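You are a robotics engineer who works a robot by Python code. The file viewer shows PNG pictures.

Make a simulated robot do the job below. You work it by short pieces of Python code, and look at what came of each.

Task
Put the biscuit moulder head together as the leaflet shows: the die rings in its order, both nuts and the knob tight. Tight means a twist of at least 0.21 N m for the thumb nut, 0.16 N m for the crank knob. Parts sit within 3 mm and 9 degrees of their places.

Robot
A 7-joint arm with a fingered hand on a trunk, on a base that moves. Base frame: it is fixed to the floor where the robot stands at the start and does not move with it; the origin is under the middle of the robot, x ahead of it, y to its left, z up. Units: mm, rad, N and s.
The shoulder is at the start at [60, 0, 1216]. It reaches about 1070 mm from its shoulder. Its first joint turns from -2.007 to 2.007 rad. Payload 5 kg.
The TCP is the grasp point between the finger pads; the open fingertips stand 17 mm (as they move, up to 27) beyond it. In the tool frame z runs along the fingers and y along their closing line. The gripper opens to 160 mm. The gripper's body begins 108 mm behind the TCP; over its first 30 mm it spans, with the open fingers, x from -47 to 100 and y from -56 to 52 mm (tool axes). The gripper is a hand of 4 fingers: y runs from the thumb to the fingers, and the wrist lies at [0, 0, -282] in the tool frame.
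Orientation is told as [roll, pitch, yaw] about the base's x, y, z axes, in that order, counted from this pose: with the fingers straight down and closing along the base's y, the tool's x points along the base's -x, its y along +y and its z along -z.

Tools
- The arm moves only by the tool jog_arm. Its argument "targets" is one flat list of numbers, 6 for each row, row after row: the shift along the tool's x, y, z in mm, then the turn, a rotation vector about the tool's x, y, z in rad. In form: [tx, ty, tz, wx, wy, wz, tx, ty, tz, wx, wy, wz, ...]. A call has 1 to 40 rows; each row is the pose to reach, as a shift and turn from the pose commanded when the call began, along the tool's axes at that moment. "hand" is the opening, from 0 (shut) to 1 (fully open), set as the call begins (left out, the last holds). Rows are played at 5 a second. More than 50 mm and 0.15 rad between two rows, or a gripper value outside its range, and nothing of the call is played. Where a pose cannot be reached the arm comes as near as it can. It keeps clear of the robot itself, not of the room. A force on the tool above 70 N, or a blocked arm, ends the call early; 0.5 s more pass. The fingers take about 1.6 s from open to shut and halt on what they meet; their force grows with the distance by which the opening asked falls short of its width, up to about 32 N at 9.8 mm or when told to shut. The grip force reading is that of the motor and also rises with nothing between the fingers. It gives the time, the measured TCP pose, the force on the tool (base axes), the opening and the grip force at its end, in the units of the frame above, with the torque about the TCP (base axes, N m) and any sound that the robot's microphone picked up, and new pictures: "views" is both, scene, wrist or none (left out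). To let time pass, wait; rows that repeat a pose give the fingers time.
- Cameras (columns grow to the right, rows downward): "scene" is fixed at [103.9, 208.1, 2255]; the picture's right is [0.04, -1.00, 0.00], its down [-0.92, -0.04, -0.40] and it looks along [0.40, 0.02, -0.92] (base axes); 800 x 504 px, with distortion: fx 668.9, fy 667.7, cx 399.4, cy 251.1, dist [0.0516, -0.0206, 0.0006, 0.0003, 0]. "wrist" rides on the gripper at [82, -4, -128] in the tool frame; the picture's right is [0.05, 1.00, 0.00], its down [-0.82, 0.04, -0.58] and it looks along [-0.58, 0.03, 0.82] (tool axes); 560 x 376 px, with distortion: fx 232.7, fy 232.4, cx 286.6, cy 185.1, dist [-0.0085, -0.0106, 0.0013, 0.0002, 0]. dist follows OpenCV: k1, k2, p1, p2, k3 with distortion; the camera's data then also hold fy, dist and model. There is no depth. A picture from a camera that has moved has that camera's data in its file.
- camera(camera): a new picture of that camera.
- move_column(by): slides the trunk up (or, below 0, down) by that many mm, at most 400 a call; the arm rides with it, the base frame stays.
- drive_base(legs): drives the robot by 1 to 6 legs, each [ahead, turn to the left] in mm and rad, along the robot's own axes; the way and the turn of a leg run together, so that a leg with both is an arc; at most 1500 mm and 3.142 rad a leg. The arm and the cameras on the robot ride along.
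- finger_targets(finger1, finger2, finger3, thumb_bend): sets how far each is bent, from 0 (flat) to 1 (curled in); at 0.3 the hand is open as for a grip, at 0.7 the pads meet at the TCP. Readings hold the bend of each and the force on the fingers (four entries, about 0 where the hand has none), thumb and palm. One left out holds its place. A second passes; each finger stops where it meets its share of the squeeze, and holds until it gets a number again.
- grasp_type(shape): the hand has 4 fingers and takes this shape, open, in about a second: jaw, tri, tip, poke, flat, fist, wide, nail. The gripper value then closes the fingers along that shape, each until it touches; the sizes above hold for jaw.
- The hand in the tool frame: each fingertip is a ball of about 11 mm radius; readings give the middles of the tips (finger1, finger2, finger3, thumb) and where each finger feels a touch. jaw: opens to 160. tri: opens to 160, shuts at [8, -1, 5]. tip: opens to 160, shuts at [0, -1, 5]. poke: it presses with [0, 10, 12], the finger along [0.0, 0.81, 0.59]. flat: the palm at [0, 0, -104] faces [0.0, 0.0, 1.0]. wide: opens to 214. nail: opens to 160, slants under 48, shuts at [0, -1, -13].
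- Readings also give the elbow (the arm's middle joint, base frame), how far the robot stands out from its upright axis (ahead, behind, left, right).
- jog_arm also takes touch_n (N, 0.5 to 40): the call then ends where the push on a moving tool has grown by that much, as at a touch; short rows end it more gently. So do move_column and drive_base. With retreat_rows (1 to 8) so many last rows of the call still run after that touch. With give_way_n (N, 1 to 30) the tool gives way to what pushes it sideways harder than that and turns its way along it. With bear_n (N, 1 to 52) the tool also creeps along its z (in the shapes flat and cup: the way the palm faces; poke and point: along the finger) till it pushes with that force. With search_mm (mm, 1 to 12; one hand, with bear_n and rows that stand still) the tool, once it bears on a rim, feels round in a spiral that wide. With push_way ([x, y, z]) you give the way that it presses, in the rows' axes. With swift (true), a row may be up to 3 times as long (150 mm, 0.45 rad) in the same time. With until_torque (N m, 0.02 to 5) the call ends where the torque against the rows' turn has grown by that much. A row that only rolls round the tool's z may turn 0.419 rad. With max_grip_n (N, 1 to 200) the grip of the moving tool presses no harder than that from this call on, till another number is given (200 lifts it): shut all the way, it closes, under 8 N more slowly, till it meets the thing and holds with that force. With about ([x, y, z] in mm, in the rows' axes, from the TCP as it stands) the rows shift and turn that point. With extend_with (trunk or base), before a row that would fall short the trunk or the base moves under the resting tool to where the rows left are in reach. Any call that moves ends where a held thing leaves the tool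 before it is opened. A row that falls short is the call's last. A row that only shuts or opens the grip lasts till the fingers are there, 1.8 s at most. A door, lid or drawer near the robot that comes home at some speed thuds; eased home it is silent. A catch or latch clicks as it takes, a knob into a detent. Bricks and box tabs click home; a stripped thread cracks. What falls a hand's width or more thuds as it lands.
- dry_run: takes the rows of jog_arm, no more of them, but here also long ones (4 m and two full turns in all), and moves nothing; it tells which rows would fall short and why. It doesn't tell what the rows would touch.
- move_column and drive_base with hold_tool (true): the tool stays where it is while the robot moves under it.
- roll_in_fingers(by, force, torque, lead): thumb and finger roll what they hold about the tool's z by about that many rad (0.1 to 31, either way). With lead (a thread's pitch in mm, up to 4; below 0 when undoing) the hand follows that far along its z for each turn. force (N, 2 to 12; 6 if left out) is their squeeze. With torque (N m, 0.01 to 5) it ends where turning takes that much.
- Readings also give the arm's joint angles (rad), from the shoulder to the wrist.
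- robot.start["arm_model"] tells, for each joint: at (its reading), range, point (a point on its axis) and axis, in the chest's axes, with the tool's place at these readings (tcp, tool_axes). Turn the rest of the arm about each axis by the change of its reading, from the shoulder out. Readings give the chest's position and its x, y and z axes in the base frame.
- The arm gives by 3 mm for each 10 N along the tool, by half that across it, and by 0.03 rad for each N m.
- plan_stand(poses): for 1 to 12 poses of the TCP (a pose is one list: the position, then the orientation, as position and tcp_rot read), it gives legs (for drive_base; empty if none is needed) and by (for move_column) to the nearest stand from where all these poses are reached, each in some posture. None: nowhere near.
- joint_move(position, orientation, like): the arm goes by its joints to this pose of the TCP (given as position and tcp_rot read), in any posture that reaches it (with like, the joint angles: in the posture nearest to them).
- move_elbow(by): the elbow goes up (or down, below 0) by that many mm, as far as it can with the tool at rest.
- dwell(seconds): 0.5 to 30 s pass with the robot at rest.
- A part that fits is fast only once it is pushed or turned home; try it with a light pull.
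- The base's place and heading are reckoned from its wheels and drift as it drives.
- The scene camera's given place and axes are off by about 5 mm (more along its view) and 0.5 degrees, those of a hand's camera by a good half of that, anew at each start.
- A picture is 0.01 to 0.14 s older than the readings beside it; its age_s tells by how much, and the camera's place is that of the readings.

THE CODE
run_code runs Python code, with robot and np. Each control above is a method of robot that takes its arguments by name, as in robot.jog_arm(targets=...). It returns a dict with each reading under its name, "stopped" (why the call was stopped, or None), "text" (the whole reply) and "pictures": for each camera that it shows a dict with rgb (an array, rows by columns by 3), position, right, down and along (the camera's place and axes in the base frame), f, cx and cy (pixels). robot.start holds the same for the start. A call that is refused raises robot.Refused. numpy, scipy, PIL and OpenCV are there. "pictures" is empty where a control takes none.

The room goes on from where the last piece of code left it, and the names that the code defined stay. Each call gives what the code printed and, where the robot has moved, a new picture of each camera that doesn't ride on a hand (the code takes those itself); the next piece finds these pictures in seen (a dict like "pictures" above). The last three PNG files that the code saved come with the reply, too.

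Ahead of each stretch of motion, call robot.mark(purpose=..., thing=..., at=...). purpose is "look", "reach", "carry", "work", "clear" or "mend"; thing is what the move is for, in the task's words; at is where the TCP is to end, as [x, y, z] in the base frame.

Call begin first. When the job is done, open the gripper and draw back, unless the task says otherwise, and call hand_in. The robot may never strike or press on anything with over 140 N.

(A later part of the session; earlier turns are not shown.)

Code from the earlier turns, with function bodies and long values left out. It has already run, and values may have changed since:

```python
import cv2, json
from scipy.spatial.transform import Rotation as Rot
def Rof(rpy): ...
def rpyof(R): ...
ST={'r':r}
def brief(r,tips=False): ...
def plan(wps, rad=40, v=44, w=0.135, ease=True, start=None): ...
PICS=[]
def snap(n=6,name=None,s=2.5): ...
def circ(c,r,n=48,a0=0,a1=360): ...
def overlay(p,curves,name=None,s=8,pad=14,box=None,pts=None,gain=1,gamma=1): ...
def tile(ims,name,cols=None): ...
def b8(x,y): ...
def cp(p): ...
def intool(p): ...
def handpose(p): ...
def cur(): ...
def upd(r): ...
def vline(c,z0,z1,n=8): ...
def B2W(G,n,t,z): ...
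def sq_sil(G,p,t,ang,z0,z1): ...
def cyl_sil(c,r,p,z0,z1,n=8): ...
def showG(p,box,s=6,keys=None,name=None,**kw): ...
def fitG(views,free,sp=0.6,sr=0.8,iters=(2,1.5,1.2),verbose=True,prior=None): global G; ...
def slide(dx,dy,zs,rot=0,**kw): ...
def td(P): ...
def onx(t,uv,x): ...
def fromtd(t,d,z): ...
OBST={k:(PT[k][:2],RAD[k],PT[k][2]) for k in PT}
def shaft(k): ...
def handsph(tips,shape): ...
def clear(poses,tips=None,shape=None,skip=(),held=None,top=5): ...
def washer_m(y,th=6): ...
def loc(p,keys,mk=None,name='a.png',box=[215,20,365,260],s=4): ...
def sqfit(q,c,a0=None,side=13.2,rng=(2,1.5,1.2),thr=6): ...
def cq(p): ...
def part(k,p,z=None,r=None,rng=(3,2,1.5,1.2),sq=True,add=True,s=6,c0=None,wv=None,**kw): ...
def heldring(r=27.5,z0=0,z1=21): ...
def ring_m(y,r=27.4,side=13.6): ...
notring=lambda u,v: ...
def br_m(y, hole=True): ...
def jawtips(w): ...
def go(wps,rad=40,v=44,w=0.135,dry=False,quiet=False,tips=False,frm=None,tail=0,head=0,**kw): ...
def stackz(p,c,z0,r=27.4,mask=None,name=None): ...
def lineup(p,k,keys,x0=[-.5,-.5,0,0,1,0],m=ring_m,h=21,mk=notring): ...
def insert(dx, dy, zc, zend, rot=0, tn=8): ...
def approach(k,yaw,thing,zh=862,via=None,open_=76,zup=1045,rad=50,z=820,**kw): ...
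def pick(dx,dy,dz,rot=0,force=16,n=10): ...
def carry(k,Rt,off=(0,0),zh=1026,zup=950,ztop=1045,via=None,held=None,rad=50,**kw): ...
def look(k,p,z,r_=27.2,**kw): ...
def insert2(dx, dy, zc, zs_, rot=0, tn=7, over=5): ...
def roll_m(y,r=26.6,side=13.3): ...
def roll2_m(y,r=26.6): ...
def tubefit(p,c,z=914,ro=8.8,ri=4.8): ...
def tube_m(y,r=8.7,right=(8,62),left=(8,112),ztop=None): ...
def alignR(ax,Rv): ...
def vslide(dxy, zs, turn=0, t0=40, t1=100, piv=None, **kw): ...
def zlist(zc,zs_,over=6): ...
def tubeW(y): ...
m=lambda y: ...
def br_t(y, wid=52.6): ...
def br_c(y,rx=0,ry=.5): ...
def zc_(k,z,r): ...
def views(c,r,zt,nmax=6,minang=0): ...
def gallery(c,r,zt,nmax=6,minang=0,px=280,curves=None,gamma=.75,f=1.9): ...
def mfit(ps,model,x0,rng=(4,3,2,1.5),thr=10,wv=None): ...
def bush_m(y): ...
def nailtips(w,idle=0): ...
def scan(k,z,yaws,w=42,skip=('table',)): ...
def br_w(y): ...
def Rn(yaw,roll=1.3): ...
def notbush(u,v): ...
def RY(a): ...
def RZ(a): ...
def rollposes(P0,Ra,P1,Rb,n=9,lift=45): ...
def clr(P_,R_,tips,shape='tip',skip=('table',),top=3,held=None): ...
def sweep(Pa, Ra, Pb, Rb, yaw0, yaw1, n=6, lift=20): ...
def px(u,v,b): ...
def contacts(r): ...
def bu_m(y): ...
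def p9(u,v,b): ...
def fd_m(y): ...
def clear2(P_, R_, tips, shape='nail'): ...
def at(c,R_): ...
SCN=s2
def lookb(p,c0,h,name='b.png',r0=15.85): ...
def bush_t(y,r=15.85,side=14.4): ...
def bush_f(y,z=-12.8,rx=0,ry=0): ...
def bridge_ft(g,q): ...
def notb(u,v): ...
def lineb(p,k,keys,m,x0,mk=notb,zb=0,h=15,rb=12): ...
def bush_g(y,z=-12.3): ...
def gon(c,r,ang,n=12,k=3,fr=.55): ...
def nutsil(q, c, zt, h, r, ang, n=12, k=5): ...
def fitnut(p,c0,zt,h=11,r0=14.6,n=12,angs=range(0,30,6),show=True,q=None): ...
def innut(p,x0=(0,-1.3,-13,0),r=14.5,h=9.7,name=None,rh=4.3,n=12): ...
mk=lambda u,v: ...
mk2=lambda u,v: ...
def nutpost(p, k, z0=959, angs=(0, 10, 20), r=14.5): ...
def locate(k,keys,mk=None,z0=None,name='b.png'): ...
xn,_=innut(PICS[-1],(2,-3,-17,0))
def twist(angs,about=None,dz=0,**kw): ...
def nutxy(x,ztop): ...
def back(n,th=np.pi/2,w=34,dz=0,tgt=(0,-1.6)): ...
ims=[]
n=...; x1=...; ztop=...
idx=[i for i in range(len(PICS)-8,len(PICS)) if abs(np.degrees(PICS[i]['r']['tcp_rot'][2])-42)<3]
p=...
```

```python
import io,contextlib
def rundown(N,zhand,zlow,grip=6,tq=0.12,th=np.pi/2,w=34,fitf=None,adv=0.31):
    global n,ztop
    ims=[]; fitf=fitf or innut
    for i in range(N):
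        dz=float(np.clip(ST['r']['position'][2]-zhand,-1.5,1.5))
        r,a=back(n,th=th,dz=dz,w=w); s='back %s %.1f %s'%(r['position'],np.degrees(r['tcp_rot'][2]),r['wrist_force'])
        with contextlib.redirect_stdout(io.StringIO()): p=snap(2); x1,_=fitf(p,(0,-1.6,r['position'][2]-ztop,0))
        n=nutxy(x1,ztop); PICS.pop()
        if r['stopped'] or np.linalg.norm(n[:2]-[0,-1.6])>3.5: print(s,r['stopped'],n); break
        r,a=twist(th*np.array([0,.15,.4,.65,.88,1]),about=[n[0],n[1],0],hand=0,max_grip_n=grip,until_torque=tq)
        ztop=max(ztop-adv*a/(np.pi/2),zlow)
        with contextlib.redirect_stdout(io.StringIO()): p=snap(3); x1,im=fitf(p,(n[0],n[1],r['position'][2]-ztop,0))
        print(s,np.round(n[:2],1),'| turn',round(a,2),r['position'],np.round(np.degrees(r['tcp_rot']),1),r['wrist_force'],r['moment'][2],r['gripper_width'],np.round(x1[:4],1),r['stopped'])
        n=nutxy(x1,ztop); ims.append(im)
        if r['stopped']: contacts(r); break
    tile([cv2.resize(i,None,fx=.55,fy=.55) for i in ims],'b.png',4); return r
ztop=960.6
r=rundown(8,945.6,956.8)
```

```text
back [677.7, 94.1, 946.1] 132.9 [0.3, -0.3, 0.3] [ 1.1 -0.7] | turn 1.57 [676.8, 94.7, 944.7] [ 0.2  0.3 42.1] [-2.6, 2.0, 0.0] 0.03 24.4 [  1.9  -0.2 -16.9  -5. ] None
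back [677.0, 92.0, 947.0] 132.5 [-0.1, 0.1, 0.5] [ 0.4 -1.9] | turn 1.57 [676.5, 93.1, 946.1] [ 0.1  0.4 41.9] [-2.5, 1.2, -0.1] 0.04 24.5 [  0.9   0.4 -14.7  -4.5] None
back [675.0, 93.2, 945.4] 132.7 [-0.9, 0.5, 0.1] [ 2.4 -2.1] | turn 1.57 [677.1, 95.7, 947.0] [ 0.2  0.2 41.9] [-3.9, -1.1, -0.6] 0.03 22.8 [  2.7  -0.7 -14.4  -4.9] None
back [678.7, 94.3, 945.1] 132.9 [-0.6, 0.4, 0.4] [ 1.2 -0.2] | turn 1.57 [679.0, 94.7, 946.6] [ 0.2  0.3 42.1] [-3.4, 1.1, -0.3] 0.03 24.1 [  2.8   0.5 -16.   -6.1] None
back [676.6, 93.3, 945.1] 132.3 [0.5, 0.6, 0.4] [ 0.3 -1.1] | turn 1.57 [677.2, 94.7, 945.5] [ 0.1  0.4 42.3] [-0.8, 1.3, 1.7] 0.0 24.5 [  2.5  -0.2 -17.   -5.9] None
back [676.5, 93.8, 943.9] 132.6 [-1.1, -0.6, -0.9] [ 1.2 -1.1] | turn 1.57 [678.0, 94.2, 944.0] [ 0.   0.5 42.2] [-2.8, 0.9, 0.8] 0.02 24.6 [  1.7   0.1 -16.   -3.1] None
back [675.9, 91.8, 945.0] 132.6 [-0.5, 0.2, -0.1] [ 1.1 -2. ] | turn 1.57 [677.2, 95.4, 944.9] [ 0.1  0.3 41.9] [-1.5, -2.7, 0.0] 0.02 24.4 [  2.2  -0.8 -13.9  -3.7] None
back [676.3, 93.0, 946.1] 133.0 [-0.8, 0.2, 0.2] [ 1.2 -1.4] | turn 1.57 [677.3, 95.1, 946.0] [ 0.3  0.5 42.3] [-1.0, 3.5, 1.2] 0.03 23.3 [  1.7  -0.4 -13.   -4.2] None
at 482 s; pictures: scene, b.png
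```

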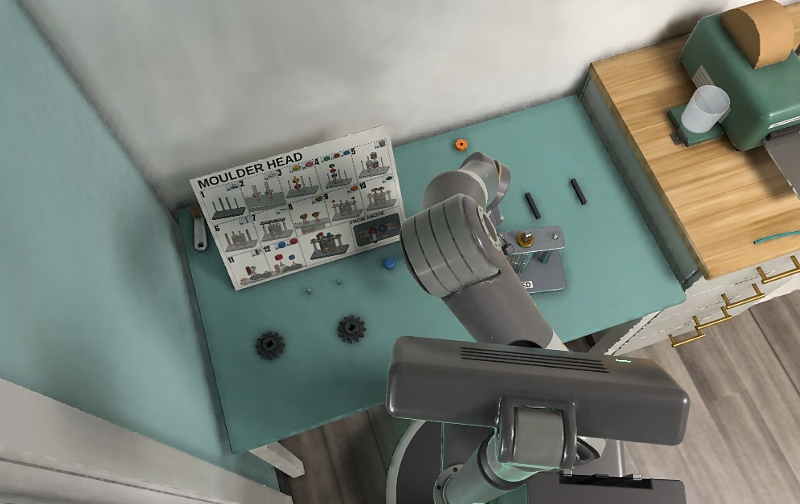

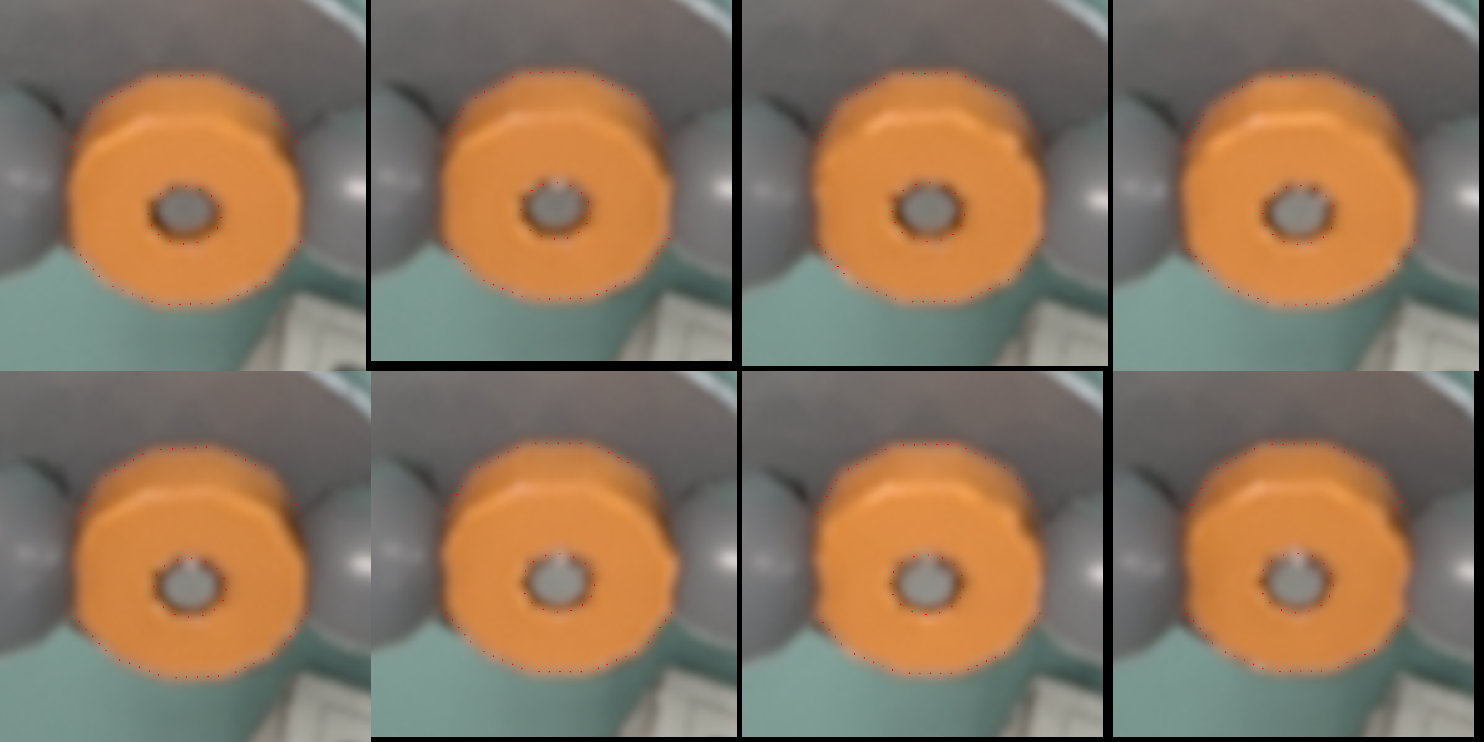

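```python
ztop=958.8
r=rundown(8,945.0,956.8,adv=.27)
```

```text
back [676.2, 92.9, 945.8] 132.9 [0.0, 0.1, 1.2] [ 0.5 -1.9] | turn 1.57 [675.4, 95.6, 945.5] [ 0.2  0.6 42. ] [-2.5, 0.6, -0.6] 0.06 23.5 [  1.4  -1.2 -14.   -4.8] None
back [677.0, 93.3, 945.3] 132.8 [-0.1, 0.2, -0.7] [ 0.9 -1.8] | turn 1.57 [677.8, 94.8, 944.3] [ 0.3  0.5 42.2] [-2.9, 0.4, 0.1] 0.02 24.0 [  1.3  -0.4 -13.4  -4.8] None
back [676.8, 91.9, 946.9] 132.9 [0.1, 0.2, -0.9] [ 0.2 -2.6] | turn 1.57 [676.2, 96.3, 945.5] [ 0.3  0.5 42.4] [0.6, -0.7, 0.1] 0.02 22.7 [  0.9  -2.2 -11.8  -5.6] None
back [675.8, 92.1, 944.1] 132.6 [-0.7, 0.2, -0.2] [ 1.6 -2.6] | turn 1.57 [677.2, 96.6, 945.4] [ 0.2  0.3 42.3] [-1.7, 1.0, -0.1] 0.01 21.5 [  2.8  -1.7 -13.7  -6.6] None
back [676.3, 91.9, 945.8] 132.6 [0.1, -0.2, 0.1] [ 0.6 -2.3] | turn 1.57 [675.5, 95.0, 945.5] [ 0.2  0.7 42.2] [-2.1, 0.4, -0.1] 0.11 20.9 [  1.7  -1.7 -13.   -5. ] None
back [678.4, 92.5, 945.4] 132.8 [0.2, -1.1, 0.6] [-1.2 -0.1] | turn 1.57 [674.4, 93.6, 943.8] [ 0.5  0.3 42.5] [-1.3, 0.2, 0.6] 0.11 21.0 [ -3.4  -0.5 -11.8  -1.4] None
back [675.7, 92.7, 944.8] 132.9 [0.1, 0.0, 0.6] [ 1.8 -2. ] | turn 1.57 [677.0, 95.2, 945.2] [ 0.2  0.4 42.2] [-2.6, -0.2, 1.2] 0.07 24.8 [  2.2  -0.4 -13.3   5.5] None
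back [676.2, 92.8, 945.6] 132.6 [-0.1, -0.3, 0.1] [ 0.9 -1.5] | turn 1.57 [677.8, 95.0, 946.0] [ 0.1  0.4 42.3] [-1.4, 0.5, -0.2] 0.01 24.3 [  3.1  -0.3 -13.3   5.8] None
at 519 s; pictures: scene, b.png
```

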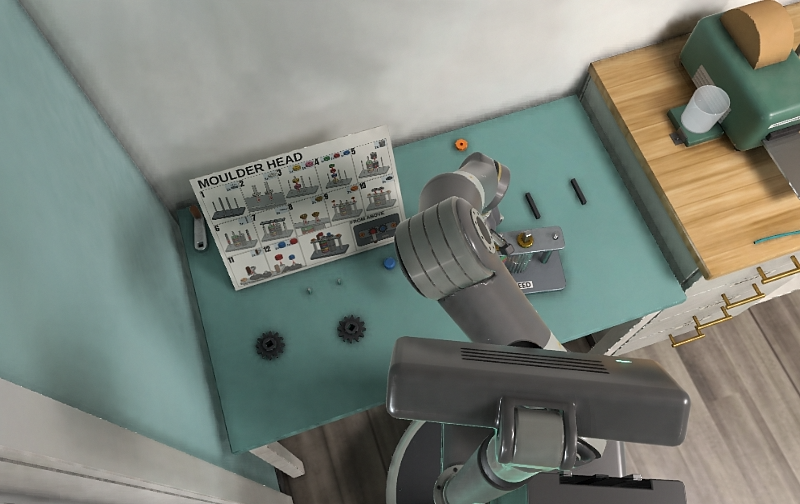

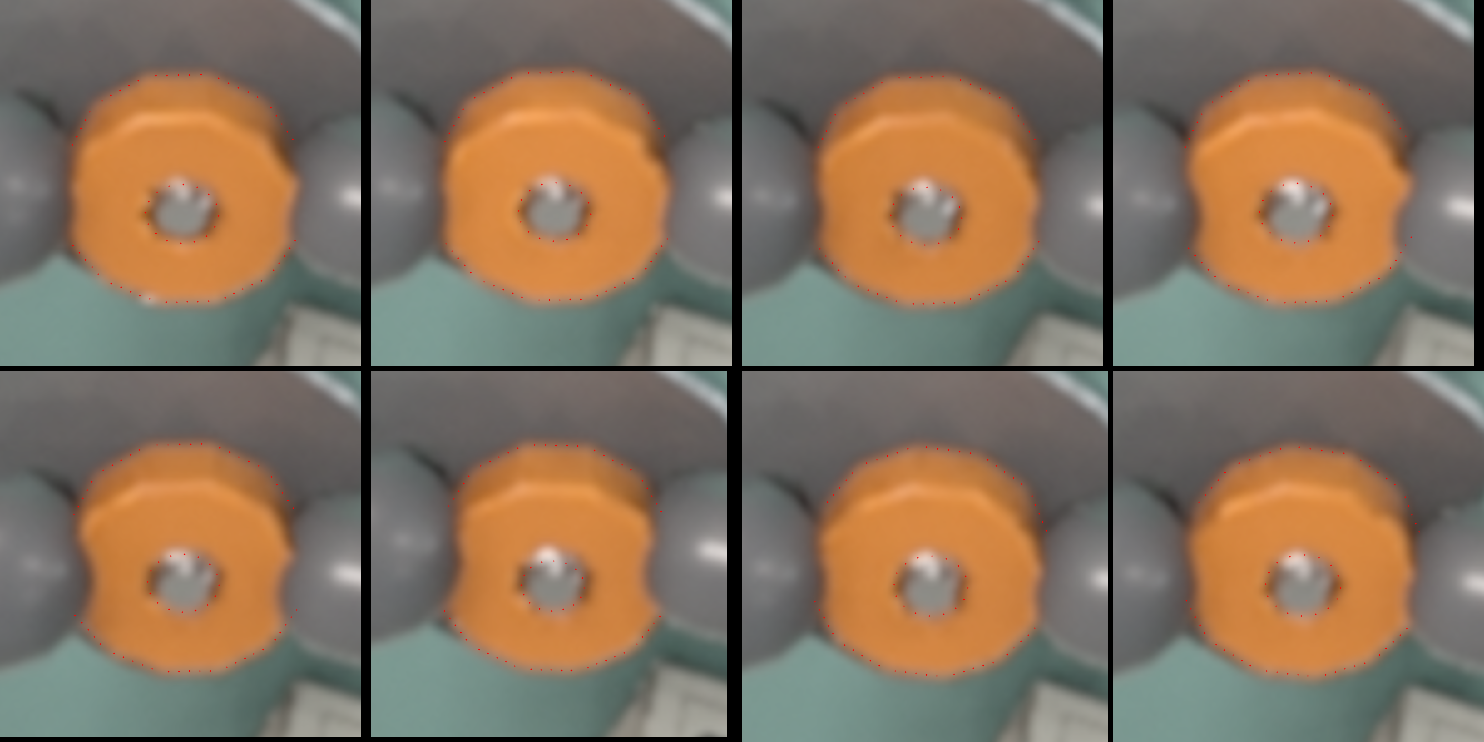

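```python
ztop=957.3; n=nutxy([3.1,-0.3,-13.3],ztop); print(n)
r,a=back(n,th=np.radians(99-42.3),dz=ST['r']['position'][2]-944.2); brief(r,True); contacts(r)
p=snap(4); x1,i1=innut(p,(0,-1.6,r['position'][2]-ztop,2)); n=nutxy(x1,ztop); print(n)
mk3=lambda u,v:v<150
fitG([(p,['lDIE','Dtop','bD'],mk3)],[],sp=1.5,sr=1.5,iters=(3,2,1.5,1.2),verbose=False); print(handpose(p)[0]); x,im=nutpost(p,'pL',955.5,angs=(6,))
tile([i1,im],'b.png')
```

```text
[  1.69  -0.29 -11.3 ]
t 521.6 P [675.8, 94.0, 943.1] rpy [ 0.5  0.2 99.6] F [-0.2, -0.5, 2.1] M [0.01, 0.08, 0.03] w 33.9 gf 0.0 q [-1.02  0.54 -0.76  2.26 -2.28 -0.7  -0.24] chestz 1216.4 ['touch: [-, [-0.3, 21.0, -1.2], -, [-0.2, -23.2, -7.7]]', "joints allow a turn about the tool's z of: [3.491, -3.142]"]
   tips [[29.8, 123.7, -15.5], [-0.4, 27.0, -12.2], [-29.3, 124.4, -14.7], [0.4, -29.5, -13.5]] ff [0.2, 1.9, 0.1, 0.0, 0.8, 0.1] bend [0.02, 0.66, 0.02, 0.51]
  finger 1 offset [  5.84   0.86 -11.05] down deg 62 at [655.06  90.79 944.49]
  finger 3 offset [-6.36 -0.49 -5.74] down deg 42 at [698.7   98.11 950.59]
in hand [  0.17  -2.48 -11.75   3.25   9.38   4.69] 0.12 62
[  1.93  -2.44 -14.2 ]
[675.5   94.42 941.88]
top z, flats, side, r: [(np.float64(0.1), [954.2, 6.4, -0.2, 14.4], 42), (np.float64(0.1), [954.2, 6.1, -0.2, 14.4], 42), (np.float64(0.11), [954.2, 6.2, -0.2, 14.4], 42)]
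at 522 s; pictures: scene, b.png
```

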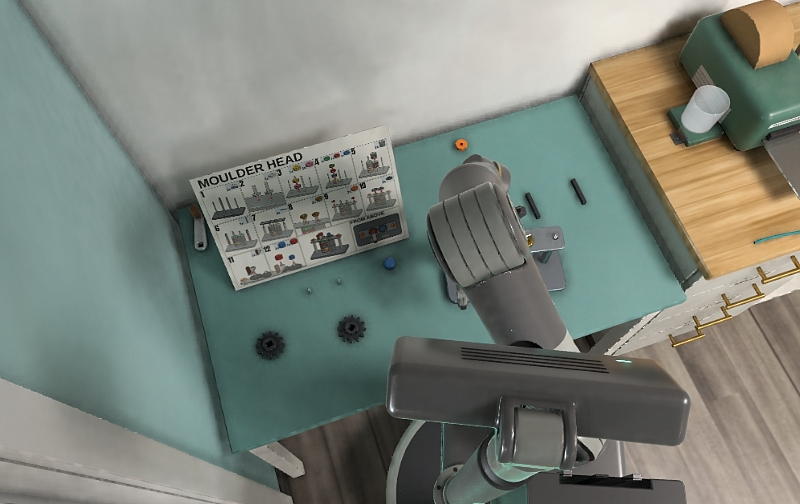

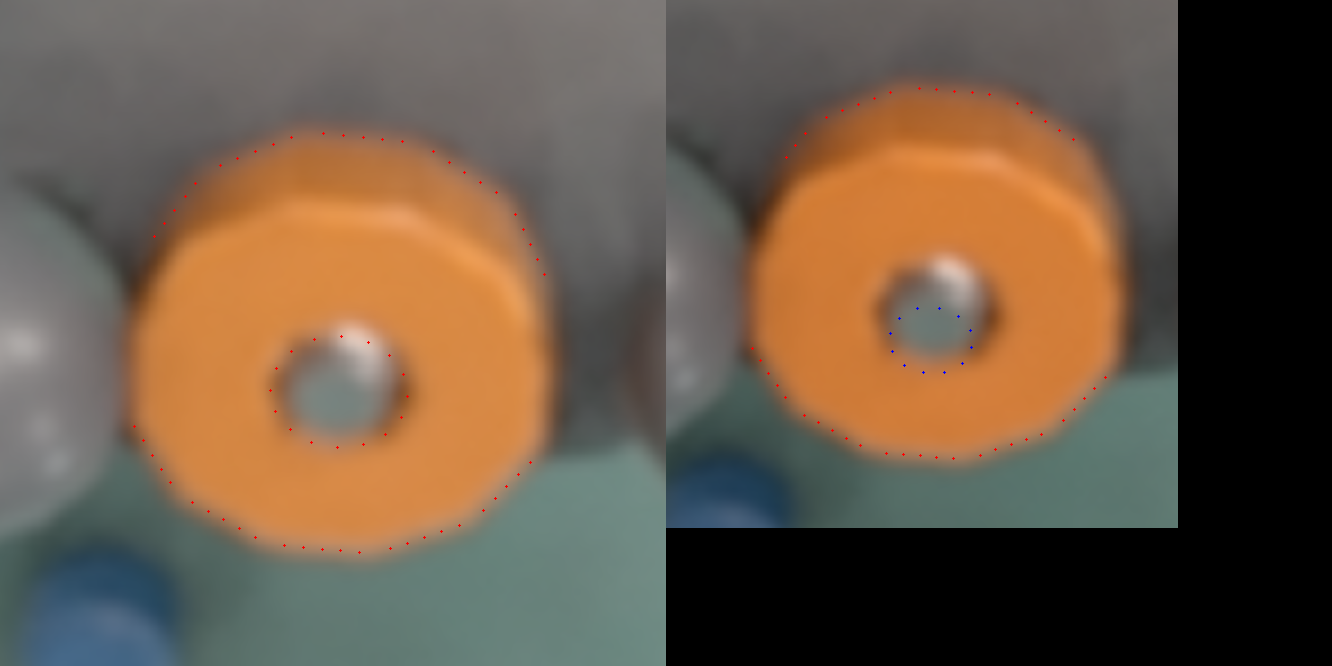

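```python
r,a=twist([0,0]+list(np.arange(1,19)*0.045),about=[0.6,-2.2,0],hand=0,max_grip_n=20,until_torque=0.28); brief(r,True); contacts(r); print(a, r['text'])
p=snap(4); x1,i1=innut(p,(0.5,-1.6,-12,-5))
fitG([(p,['lDIE','Dtop','bD'],mk3)],[],sp=1.5,sr=1.5,iters=(3,2,1.5,1.2),verbose=False); print(handpose(p)[0]); x,im=nutpost(p,'pL',954.2)
tile([i1,im],'b.png')
```

```text
t 524.4 P [675.1, 94.5, 944.1] rpy [ 0.6  0.5 84.5] F [0.6, -0.3, -0.2] M [-0.05, -0.01, 0.18] w 22.3 gf 19.7 q [-1.06  0.56 -0.81  2.25 -2.23 -0.72 -0.  ] chestz 1216.4 ['touch: [-, [-0.9, 12.3, -11.7], -, [0.9, -18.0, -13.2]]', "joints allow a turn about the tool's z of: [3.142, -3.491]", 'stopped in row 9: the torque grew by the amount asked; the commanded pose is now the measured one']
   tips [[30.1, 95.0, 4.3], [-0.4, 18.5, -11.7], [-29.0, 95.4, 3.5], [-0.1, -28.0, -15.2]] ff [0.0, 18.1, 0.0, 0.0, 20.0, 0.0] bend [0.26, 0.71, 0.27, 0.52]
  finger 1 offset [ 6.22 -0.1  -0.07] down deg 1 at [663.07  96.66 955.91]
  finger 3 offset [-10.07  -0.05  -1.89] down deg 11 at [693.07  91.97 957.13]
0.26403163400599783 t: 524.4
position: [675.1, 94.5, 944.1]
tcp_rot: [0.01, 0.008, 1.475]
wrist_force: [0.6, -0.3, -0.2]
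moment: [-0.05, -0.01, 0.18]
gripper_width: 22.3
finger_force: 19.7
shape: nail
bend: [0.26, 0.71, 0.27, 0.52]
finger forces: [0.0, 18.1, 0.0, 0.0, 20.0, 0.0]
fingertips: [[30.1, 95.0, 4.3], [-0.4, 18.5, -11.7], [-29.0, 95.4, 3.5], [-0.1, -28.0, -15.2]]
touch: [-, [-0.9, 12.3, -11.7], -, [0.9, -18.0, -13.2]]
joint angles: [-1.061, 0.564, -0.81, 2.25, -2.232, -0.723, -0.003]
elbow: [430.3, 144.4, 1532.9]
joints allow a turn about the tool's z of: [3.142, -3.491]
trunk travel left (down, up): [-827.0, 163.0]
robot x, y, heading: [235.3, -47.7, 0.01]
stands out: [534.0, 302.0, 345.0, 345.0]
chest position: [234.4, -43.9, 1216.4]
chest axes: [[1.0, 0.0048, 0.0], [-0.0048, 1.0, -0.0001], [0.0, 0.0001, 1.0]]
stopped in row 9: the torque grew by the amount asked; the commanded pose is now the measured one
in hand [  2.96  -1.89 -16.22  -5.35   7.36   4.44] 0.2 55
[676.32  94.55 942.02]
top z, flats, side, r: [(np.float64(0.12), [954.9, -1.3, 0.0, 14.5], 43), (np.float64(0.12), [954.9, -1.3, 0.0, 14.5], 43), (np.float64(0.13), [954.9, -1.4, 0.0, 14.5], 43)]
at 524 s; pictures: scene, b.png
```

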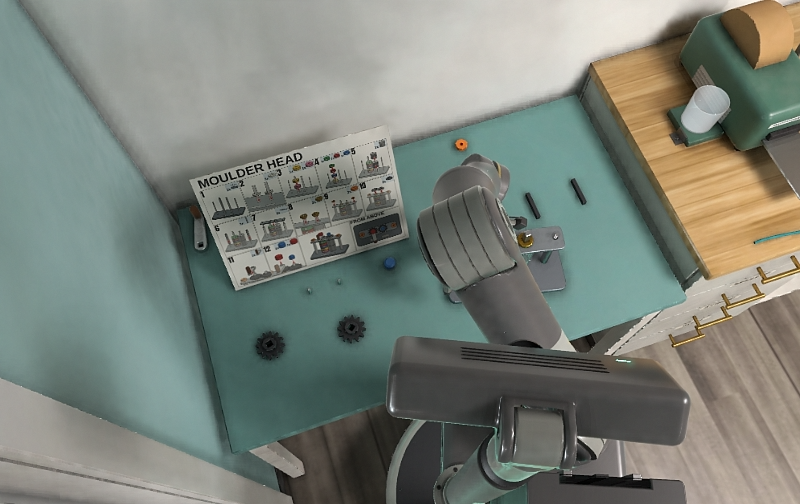

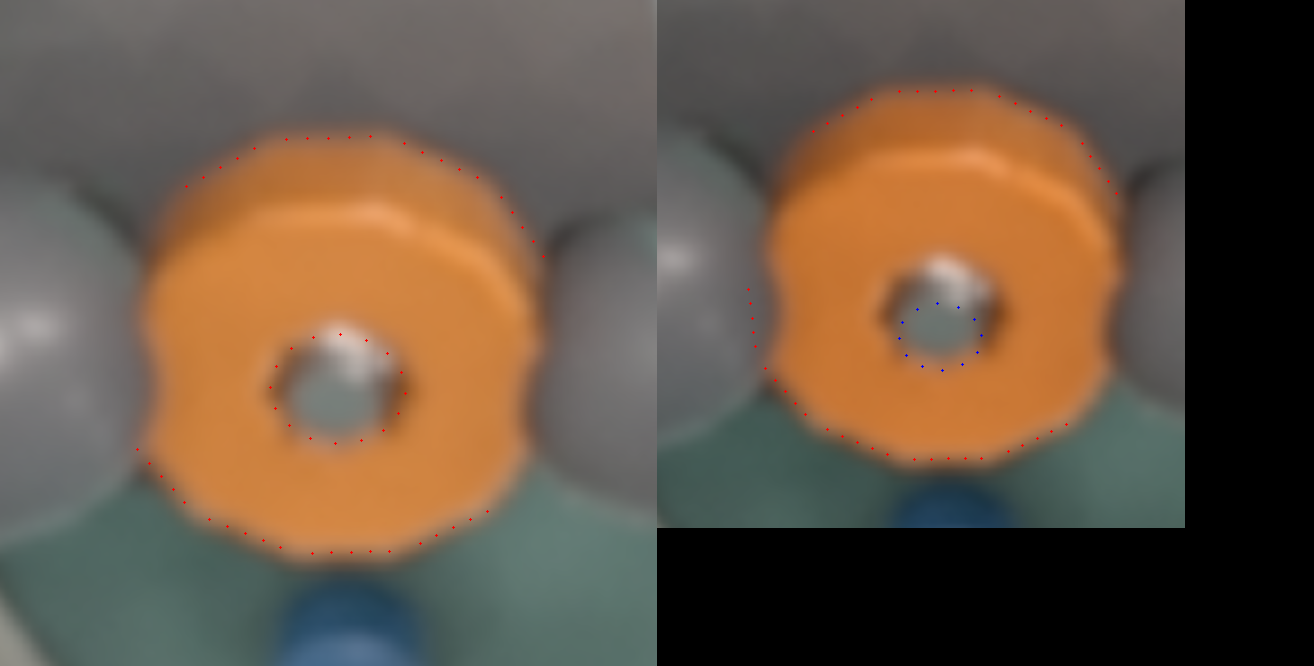

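```python
r,a=twist([.025,.05,.07,.07,.07],about=[0.6,-2.0,0],until_torque=0.2); brief(r,True); contacts(r); print(a)
c=robot.camera(camera='wrist'); print([k for k in c]); 
ms=[robot.camera(camera='wrist').get('moment') for i in range(5)]; print(ms)
p=snap(4); fitG([(p,['lDIE','Dtop','bD'],mk3)],[],sp=1.5,sr=1.5,iters=(3,2,1.5,1.2),verbose=False); print(handpose(p)[0]); x,im=nutpost(p,'pL',954.2); tile([im],'b.png')
```

```text
t 526.3 P [675.2, 94.8, 944.0] rpy [ 0.5  0.5 80.5] F [-0.2, -0.4, 0.2] M [0.04, -0.03, 0.22] w 22.3 gf 20.0 q [-1.07  0.57 -0.82  2.25 -2.22 -0.73  0.06] chestz 1216.4 ['mean force: [0.1, -1.01, 0.13]', 'touch: [-, [-1.1, 12.1, -12.3], -, [1.8, -17.1, -13.2]]', "joints allow a turn about the tool's z of: [3.142, -3.491]"]
   tips [[30.1, 95.0, 4.3], [-0.4, 18.5, -11.7], [-29.0, 95.4, 3.5], [-0.1, -28.0, -15.2]] ff [0.1, 18.4, 0.0, 0.0, 20.1, 0.1] bend [0.26, 0.71, 0.27, 0.52]
  finger 1 offset [ 6.43 -0.36  0.54] down deg -5 at [663.57  97.96 956.4 ]
  finger 3 offset [-11.08  -0.09  -1.89] down deg 10 at [691.9   90.29 957.06]
0.07
['stopped', 'text', 'taken', 'pictures']
[None, None, None, None, None]
[676.27  95.11 942.23]
top z, flats, side, r: [(np.float64(0.11), [955.5, 25.3, -0.2, 14.4], 39), (np.float64(0.11), [955.5, 25.3, -0.2, 14.5], 39), (np.float64(0.11), [955.5, -4.5, -0.2, 14.5], 44)]
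at 526 s; pictures: scene, b.png
```

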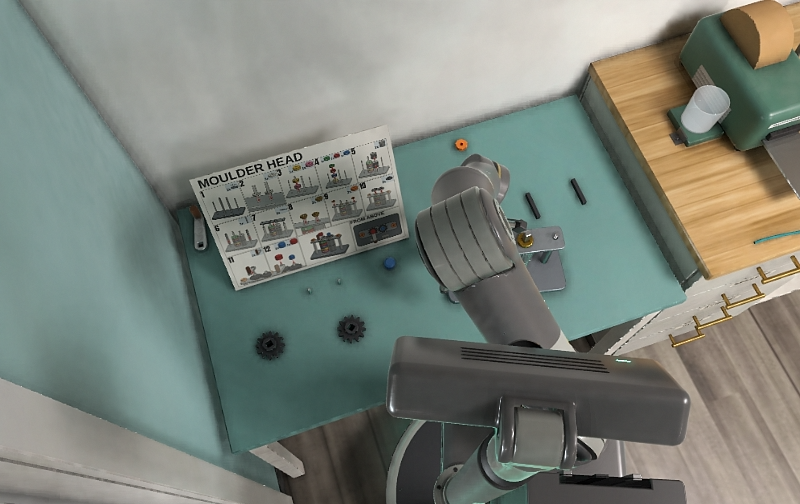

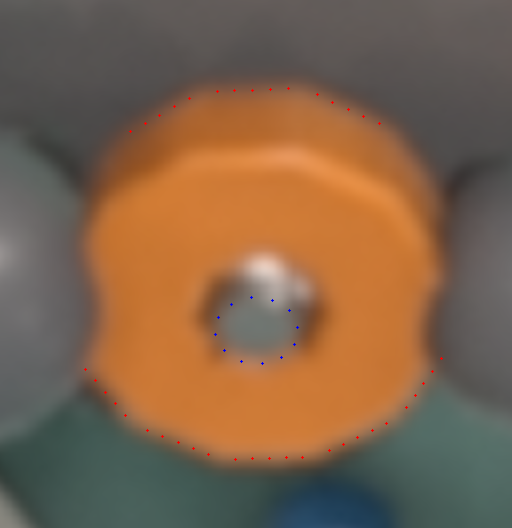

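```python
r,a=twist([.03,.06,.09,.12,.15,.17,.17,.17],about=[0.6,-2.0,0],until_torque=0.22); brief(r,True); contacts(r); print(a)
ms=[upd(robot.dwell(seconds=0.5))['moment'] for i in range(2)]; print(ms)
p=snap(4); fitG([(p,['lDIE','Dtop','bD'],mk3)],[],sp=1.5,sr=1.5,iters=(3,2,1.5,1.2),verbose=False); print(handpose(p)[0]); x,im=nutpost(p,'pL',954.2); tile([im],'b.png')
```

```text
t 528.0 P [675.1, 95.2, 942.7] rpy [ 0.3  0.5 70.8] F [0.1, -1.3, 0.7] M [-0.02, 0.01, 0.28] w 16.7 gf 20.1 q [-1.1   0.58 -0.85  2.25 -2.18 -0.74  0.21] chestz 1216.4 ['mean force: [-0.48, -0.5, 0.07]', 'touch: [-, [-0.8, 12.1, -12.6], -, [0.2, -18.0, -15.5]]', "joints allow a turn about the tool's z of: [2.967, -3.665]"]
   tips [[30.1, 94.5, 3.6], [0.3, 16.2, -13.0], [-29.0, 95.4, 3.5], [0.0, -23.6, -14.9]] ff [0.0, 17.7, 0.1, 0.0, 17.1, 0.0] bend [0.27, 0.73, 0.27, 0.54]
  finger 1 offset [ 4.23 -0.31 -0.43] down deg 6 at [664.04 100.   955.37]
  finger 3 offset [-5.35  1.65  0.64] down deg -6 at [692.16  89.18 958.09]
0.17
[[-0.01, 0.05, 0.25], [0.01, 0.02, 0.22]]
[675.69  96.18 943.47]
top z, flats, side, r: [(np.float64(0.16), [957.0, 23.4, -0.8, 14.4], 39), (np.float64(0.19), [957.0, 20.2, -0.8, 14.4], 34), (np.float64(nan), [-20560004.0, 23.2, 13760733.0, 2833743.9], 0)]
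at 529 s; pictures: scene, b.png
```

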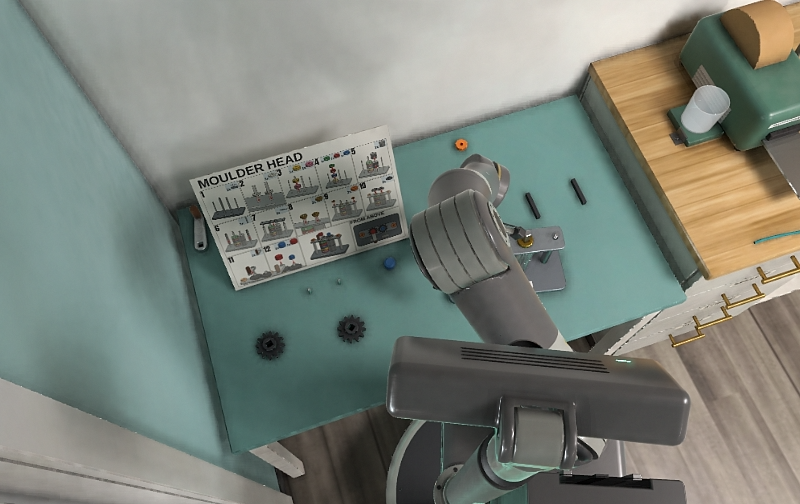

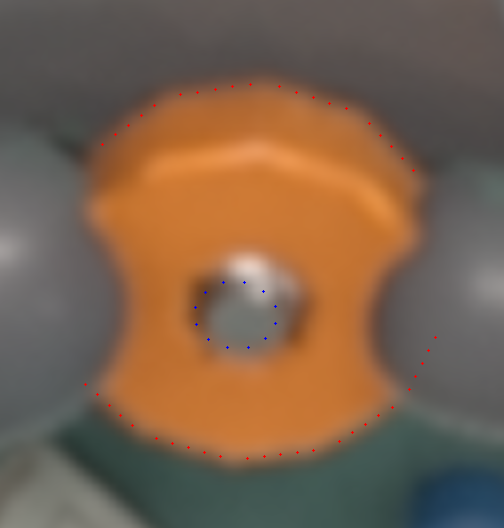

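```python
r,a=twist([0,-.12,-.24,-.3],about=[0.6,-2.0,0],dz=0.5,hand=33/160); brief(r,True); contacts(r)
p=snap(4); x1,i1=innut(p,(0.5,-1.6,-12,3)); fitG([(p,['lDIE','Dtop','bD'],mk3)],[],sp=1.5,sr=1.5,iters=(3,2,1.5,1.2),verbose=False); print(handpose(p)[0]); x,im=nutpost(p,'pL',954.2); tile([i1,im],'b.png')
```

```text
t 531.1 P [676.0, 94.2, 944.6] rpy [ 0.6  0.5 87.4] F [-0.7, 0.9, 4.4] M [0.03, -0.01, 0.01] w 34.1 gf 0.0 q [-1.06  0.56 -0.8   2.25 -2.24 -0.72 -0.04] chestz 1216.4 ['touch: [-, [-5.3, 20.1, -1.1], -, [-1.0, -27.5, -1.9]]', "joints allow a turn about the tool's z of: [3.142, -3.316]"]
   tips [[29.3, 124.1, -15.0], [-0.3, 27.1, -12.0], [-29.8, 125.0, -14.8], [0.5, -31.5, -13.9]] ff [0.1, 1.8, 0.1, 0.0, 2.0, 0.0] bend [0.02, 0.67, 0.01, 0.5]
  finger 1 offset [  7.1    4.6  -11.01] down deg 52 at [656.17 100.4  945.86]
  finger 3 offset [ -4.05   1.59 -11.97] down deg 70 at [703.54  93.98 946.22]
in hand [  0.63  -1.88 -13.36   3.99   8.75   4.61] 0.16 62
[676.03  94.53 943.35]
top z, flats, side, r: [(np.float64(0.09), [956.2, -5.8, -0.4, 14.4], 43), (np.float64(0.1), [956.2, -6.2, -0.4, 14.4], 43), (np.float64(0.1), [956.2, -6.0, -0.4, 14.4], 43)]
at 531 s; pictures: scene, b.png
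```

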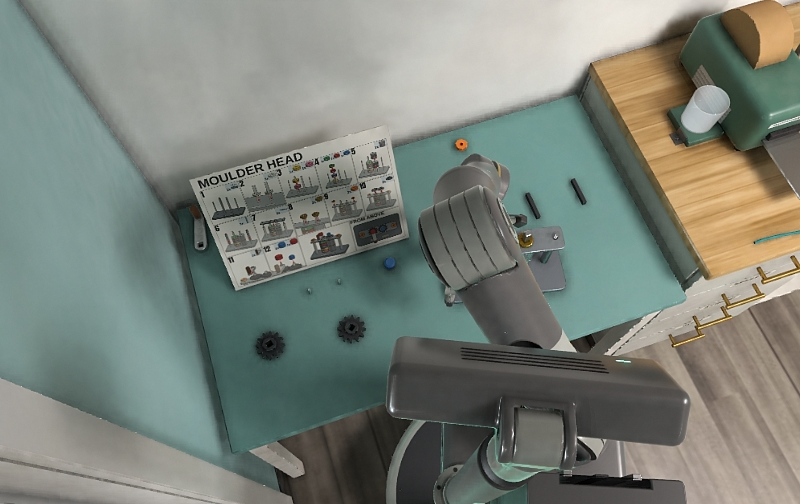

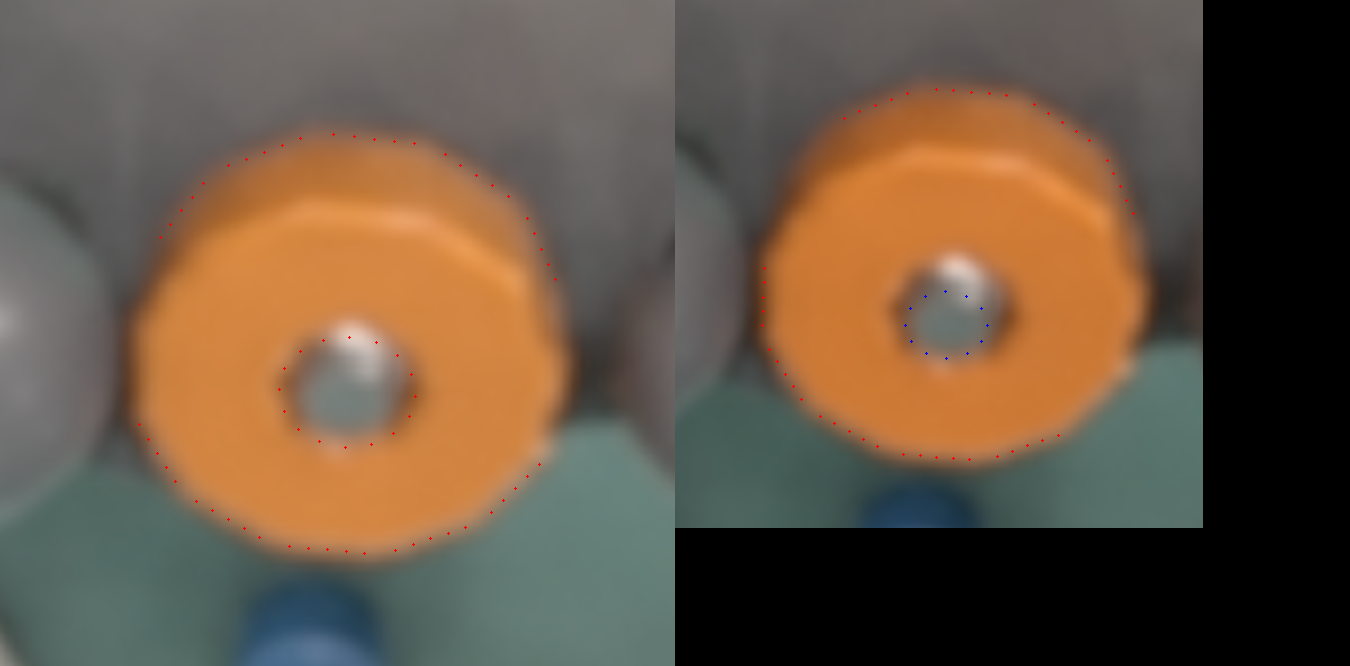

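```python
r,a=twist([0,0]+list(np.arange(1,8)*0.05),about=[0.6,-1.9,0],hand=0,max_grip_n=28,until_torque=0.37); brief(r,True); contacts(r); print(a)
p=snap(4); fitG([(p,['lDIE','Dtop','bD'],mk3)],[],sp=1.5,sr=1.5,iters=(3,2,1.5,1.2),verbose=False); print(handpose(p)[0]); x,im=nutpost(p,'pL',955.5); tile([im],'b.png')
```

```text
t 533.9 P [675.0, 93.7, 942.8] rpy [ 0.6  0.8 68.1] F [0.2, -1.4, 0.6] M [-0.02, 0.0, 0.36] w 16.7 gf 27.6 q [-1.1   0.59 -0.86  2.25 -2.18 -0.76  0.26] chestz 1216.4 ['touch: [-, [-1.0, 12.8, -11.7], -, [0.5, -16.9, -14.8]]', "joints allow a turn about the tool's z of: [2.793, -3.665]"]
   tips [[30.0, 95.1, 4.9], [0.4, 15.4, -12.7], [-29.3, 94.9, 4.0], [-0.1, -21.8, -14.8]] ff [0.0, 25.6, 0.0, 0.1, 26.1, 0.1] bend [0.26, 0.73, 0.27, 0.55]
  finger 1 offset [ 2.92  0.32 -1.05] down deg 20 at [663.68  99.51 954.62]
  finger 3 offset [-4.77  1.27  0.06] down deg -1 at [690.72  87.05 957.42]
0.35000000000000003
[677.28  94.67 942.87]
top z, flats, side, r: [(np.float64(0.13), [955.7, 18.4, 0.4, 14.5], 34), (np.float64(0.13), [955.7, 18.4, 0.4, 14.5], 34), (np.float64(0.14), [955.8, -11.1, 0.4, 14.5], 39)]
at 534 s; pictures: scene, b.png
```

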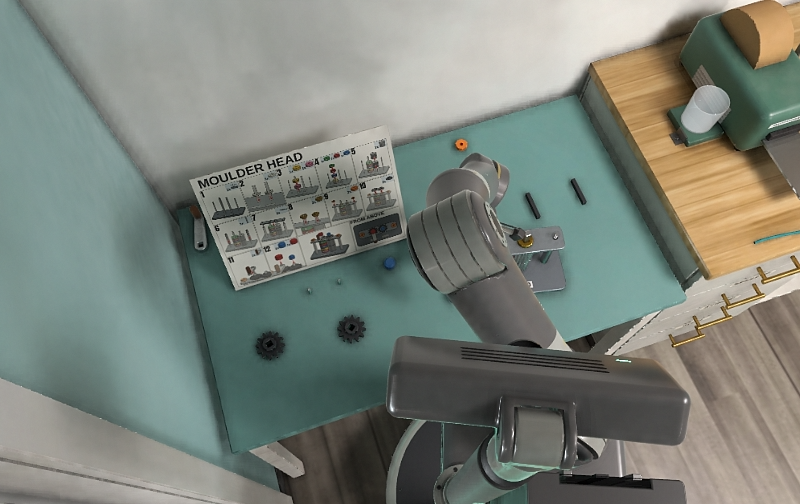

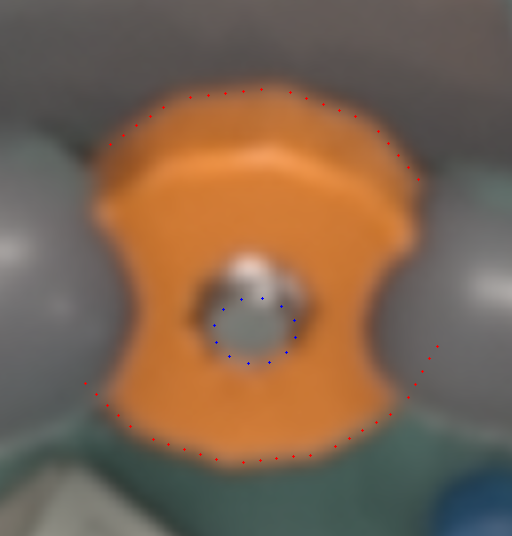

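```python
OBST['nutLf']=(shaft('pL')[:2],15,958)
P,R=cur(); c=np.array([1020.6,100.0]); Rg=Rn(20,1); off=Rg@[0,-1.3,0]
wps=[(np.r_[P[:2],1030],R),(np.r_[P[:2]+[90,0],1030],Rn(55,1)),(np.r_[c-off[:2],900],Rg),(np.r_[c-off[:2],828],Rg)]
poses=plan(wps,40)
print(len(poses),clear(poses[1:],nailtips(41),'nail',top=8,skip=('nutLf','pL','sL','B8','B7')))
print(clr(np.r_[c-off[:2],799],Rg,nailtips(29,2),'nail',skip=('table','nutR'),top=5))
d=go(wps,dry=True,head=1)
```

```text
14 [('back', (-3.4, 12, 3)), ('nutR', (19.8, 12, 12)), ('leaf', (29.0, 7, 18)), ('table', (30.4, 12, 24)), ('B6', (32.0, 0, 24)), ('die', (34.2, 0, 24)), ('bushD', (39.0, 0, 24)), ('B5', (41.3, 0, 24))]
[('back', -3.4, 3), ('knob', 61.9, 12), ('leaf', 149.4, 10), ('plate', 197.1, 4), ('stack', 208.5, 4)]
15 rows every row is in reach
fingertips at the last pose, as now bent (base frame): [[960.0, 180.0, 825.0], [1015.0, 116.0, 841.0], [1017.0, 201.0, 826.0], [1028.0, 79.0, 843.0]]
at 534 s; pictures: scene
```

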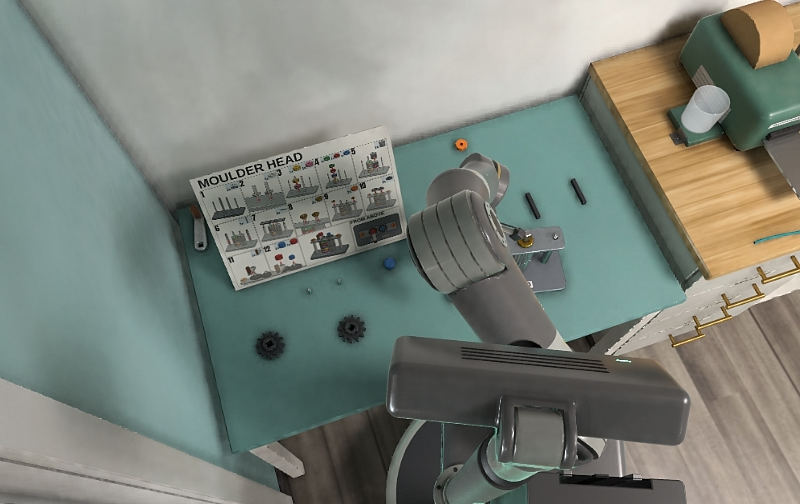

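```python
i=[k for k in range(120,len(PICS)) if abs(np.degrees(PICS[k]['r']['tcp_rot'][2])-19.4)<1][0]; p=PICS[i]; q=cq(p)
ls=[np.array([fromtd(t,d,797) for t in np.arange(-420,-60,15)]) for d in (600,612,624)]
overlay(q,ls+[circ([1020.6,100,809],14.5,12)[0]],'a.png',7,box=[150,225,370,310],gamma=.8)
overlay(SCN,[np.array([fromtd(t,d,799) for t in np.arange(-560,-60,15)]) for d in (600,612,624)],'b.png',6,box=[380,80,600,190])
```

```text
at 534 s; pictures: a.png, b.png
```

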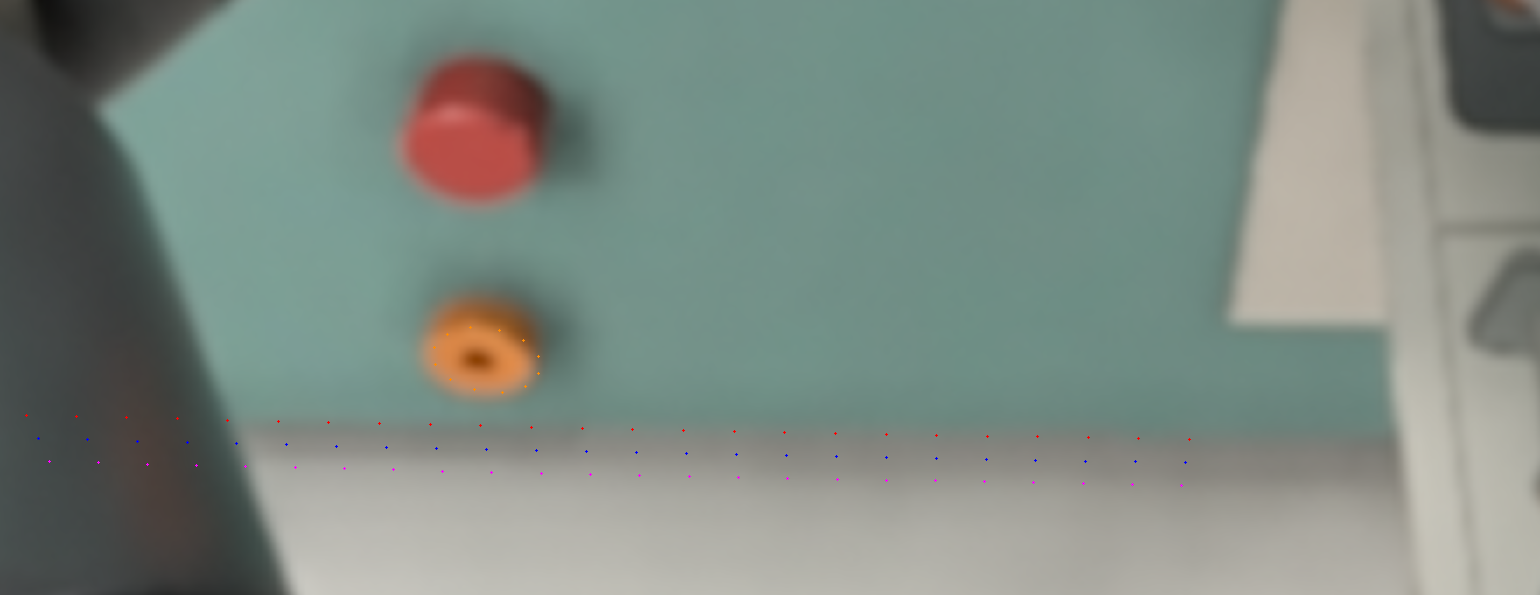

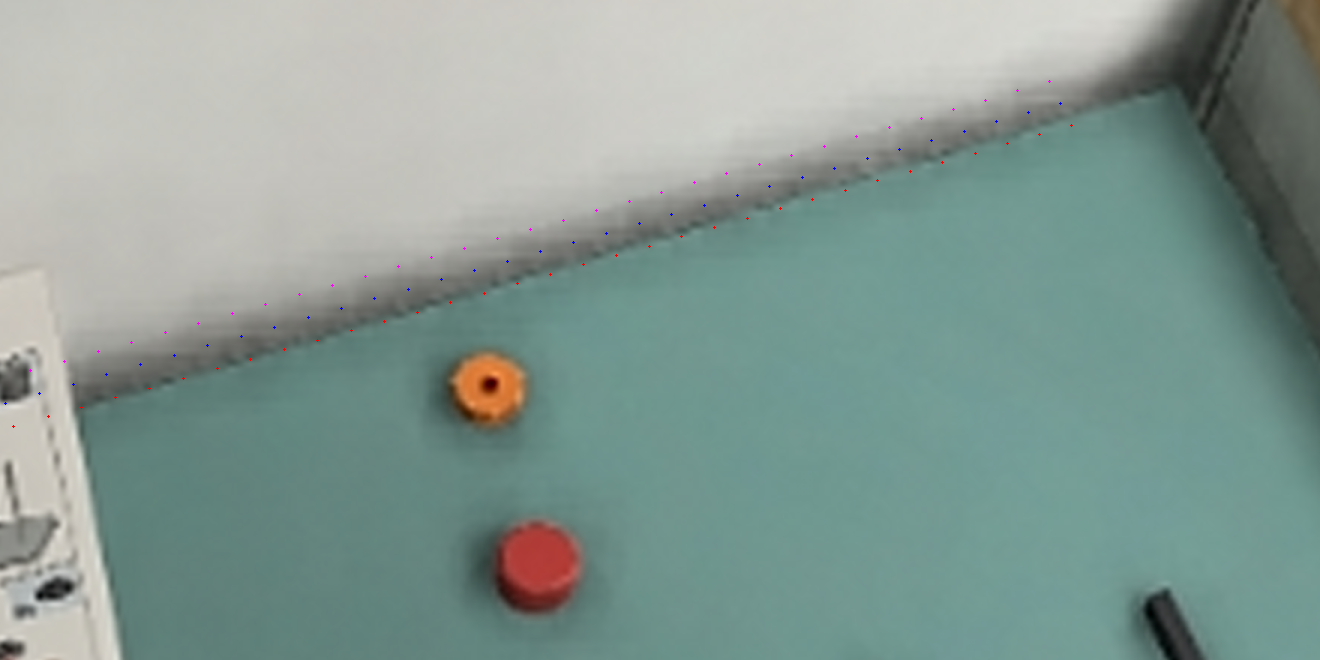

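```python
def lean(R,deg): return R@Rot.from_euler('y',-deg,degrees=True).as_matrix()
P,R=cur(); c=np.array([1020.3,100.3]); Rg=lean(Rn(21,1),5); off=Rg@[0,-1.3,-12]
wps=[(np.r_[P[:2],1030],R),(np.r_[P[:2]+[90,-20],1030],lean(Rn(50,1),2)),(np.r_[c-off[:2]+[-8,-3],900],Rg),(np.r_[c-off[:2],828],Rg)]
poses=plan(wps,40)
print(Rg@[0,0,-282],len(poses),clear(poses[1:],nailtips(41),'nail',top=8,skip=('nutLf','pL','sL','B8','B7')))
robot.mark(purpose='reach',thing='second thumb nut',at=[1020,100,800])
r=go(wps,head=1,hand=41/160,max_grip_n=8,tips=True)
p=snap(6,'a.png',2.5)
x,im=fitnut(p,c,809); Ph,Rh=handpose(p); print(Ph,np.degrees(rpyof(Rh)),'pinch centre',Ph+Rh@[0,-1.3,-12]); tile([im],'b.png')
```

```text
[-21.19 -13.39 280.88] 14 [('nutR', (19.6, 12, 24)), ('back', (20.2, 12, 3)), ('table', (30.4, 12, 24)), ('B6', (32.8, 0, 24)), ('die', (34.1, 0, 24)), ('leaf', (36.0, 7, 18)), ('bushD', (39.5, 0, 24)), ('B5', (41.9, 0, 24))]
t 539.0 P [1021.1, 100.6, 828.2] rpy [ 1.2 -5.  20.7] F [0.4, -0.2, 0.2] M [0.01, 0.01, -0.01] w 38.5 gf 0.1 q [-0.51  1.36 -0.75  0.98 -1.88 -1.19  1.32] chestz 1216.4 ["joints allow a turn about the tool's z of: [1.571, -4.538]"]
   tips [[29.8, 124.7, -15.3], [0.1, 31.6, -11.7], [-30.1, 125.3, -15.4], [0.3, -32.7, -14.2]] ff [0.0, 0.1, 0.1, 0.0, 0.0, 0.1] bend [0.02, 0.64, 0.02, 0.5]
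[(np.float64(0.02), [1021.9, 101.8, 14.6, 6.8, 9.2], 49), (np.float64(0.02), [1021.9, 101.8, 14.6, 7.2, 9.2], 49), (np.float64(0.06), [1022.0, 101.8, 14.5, 6.7, 9.5], 54)]
[1022.09  101.4   826.84] [ 1.03 -4.95 20.59] pinch centre [1021.66   99.62  838.77]
at 539 s; pictures: scene, a.png, b.png
```

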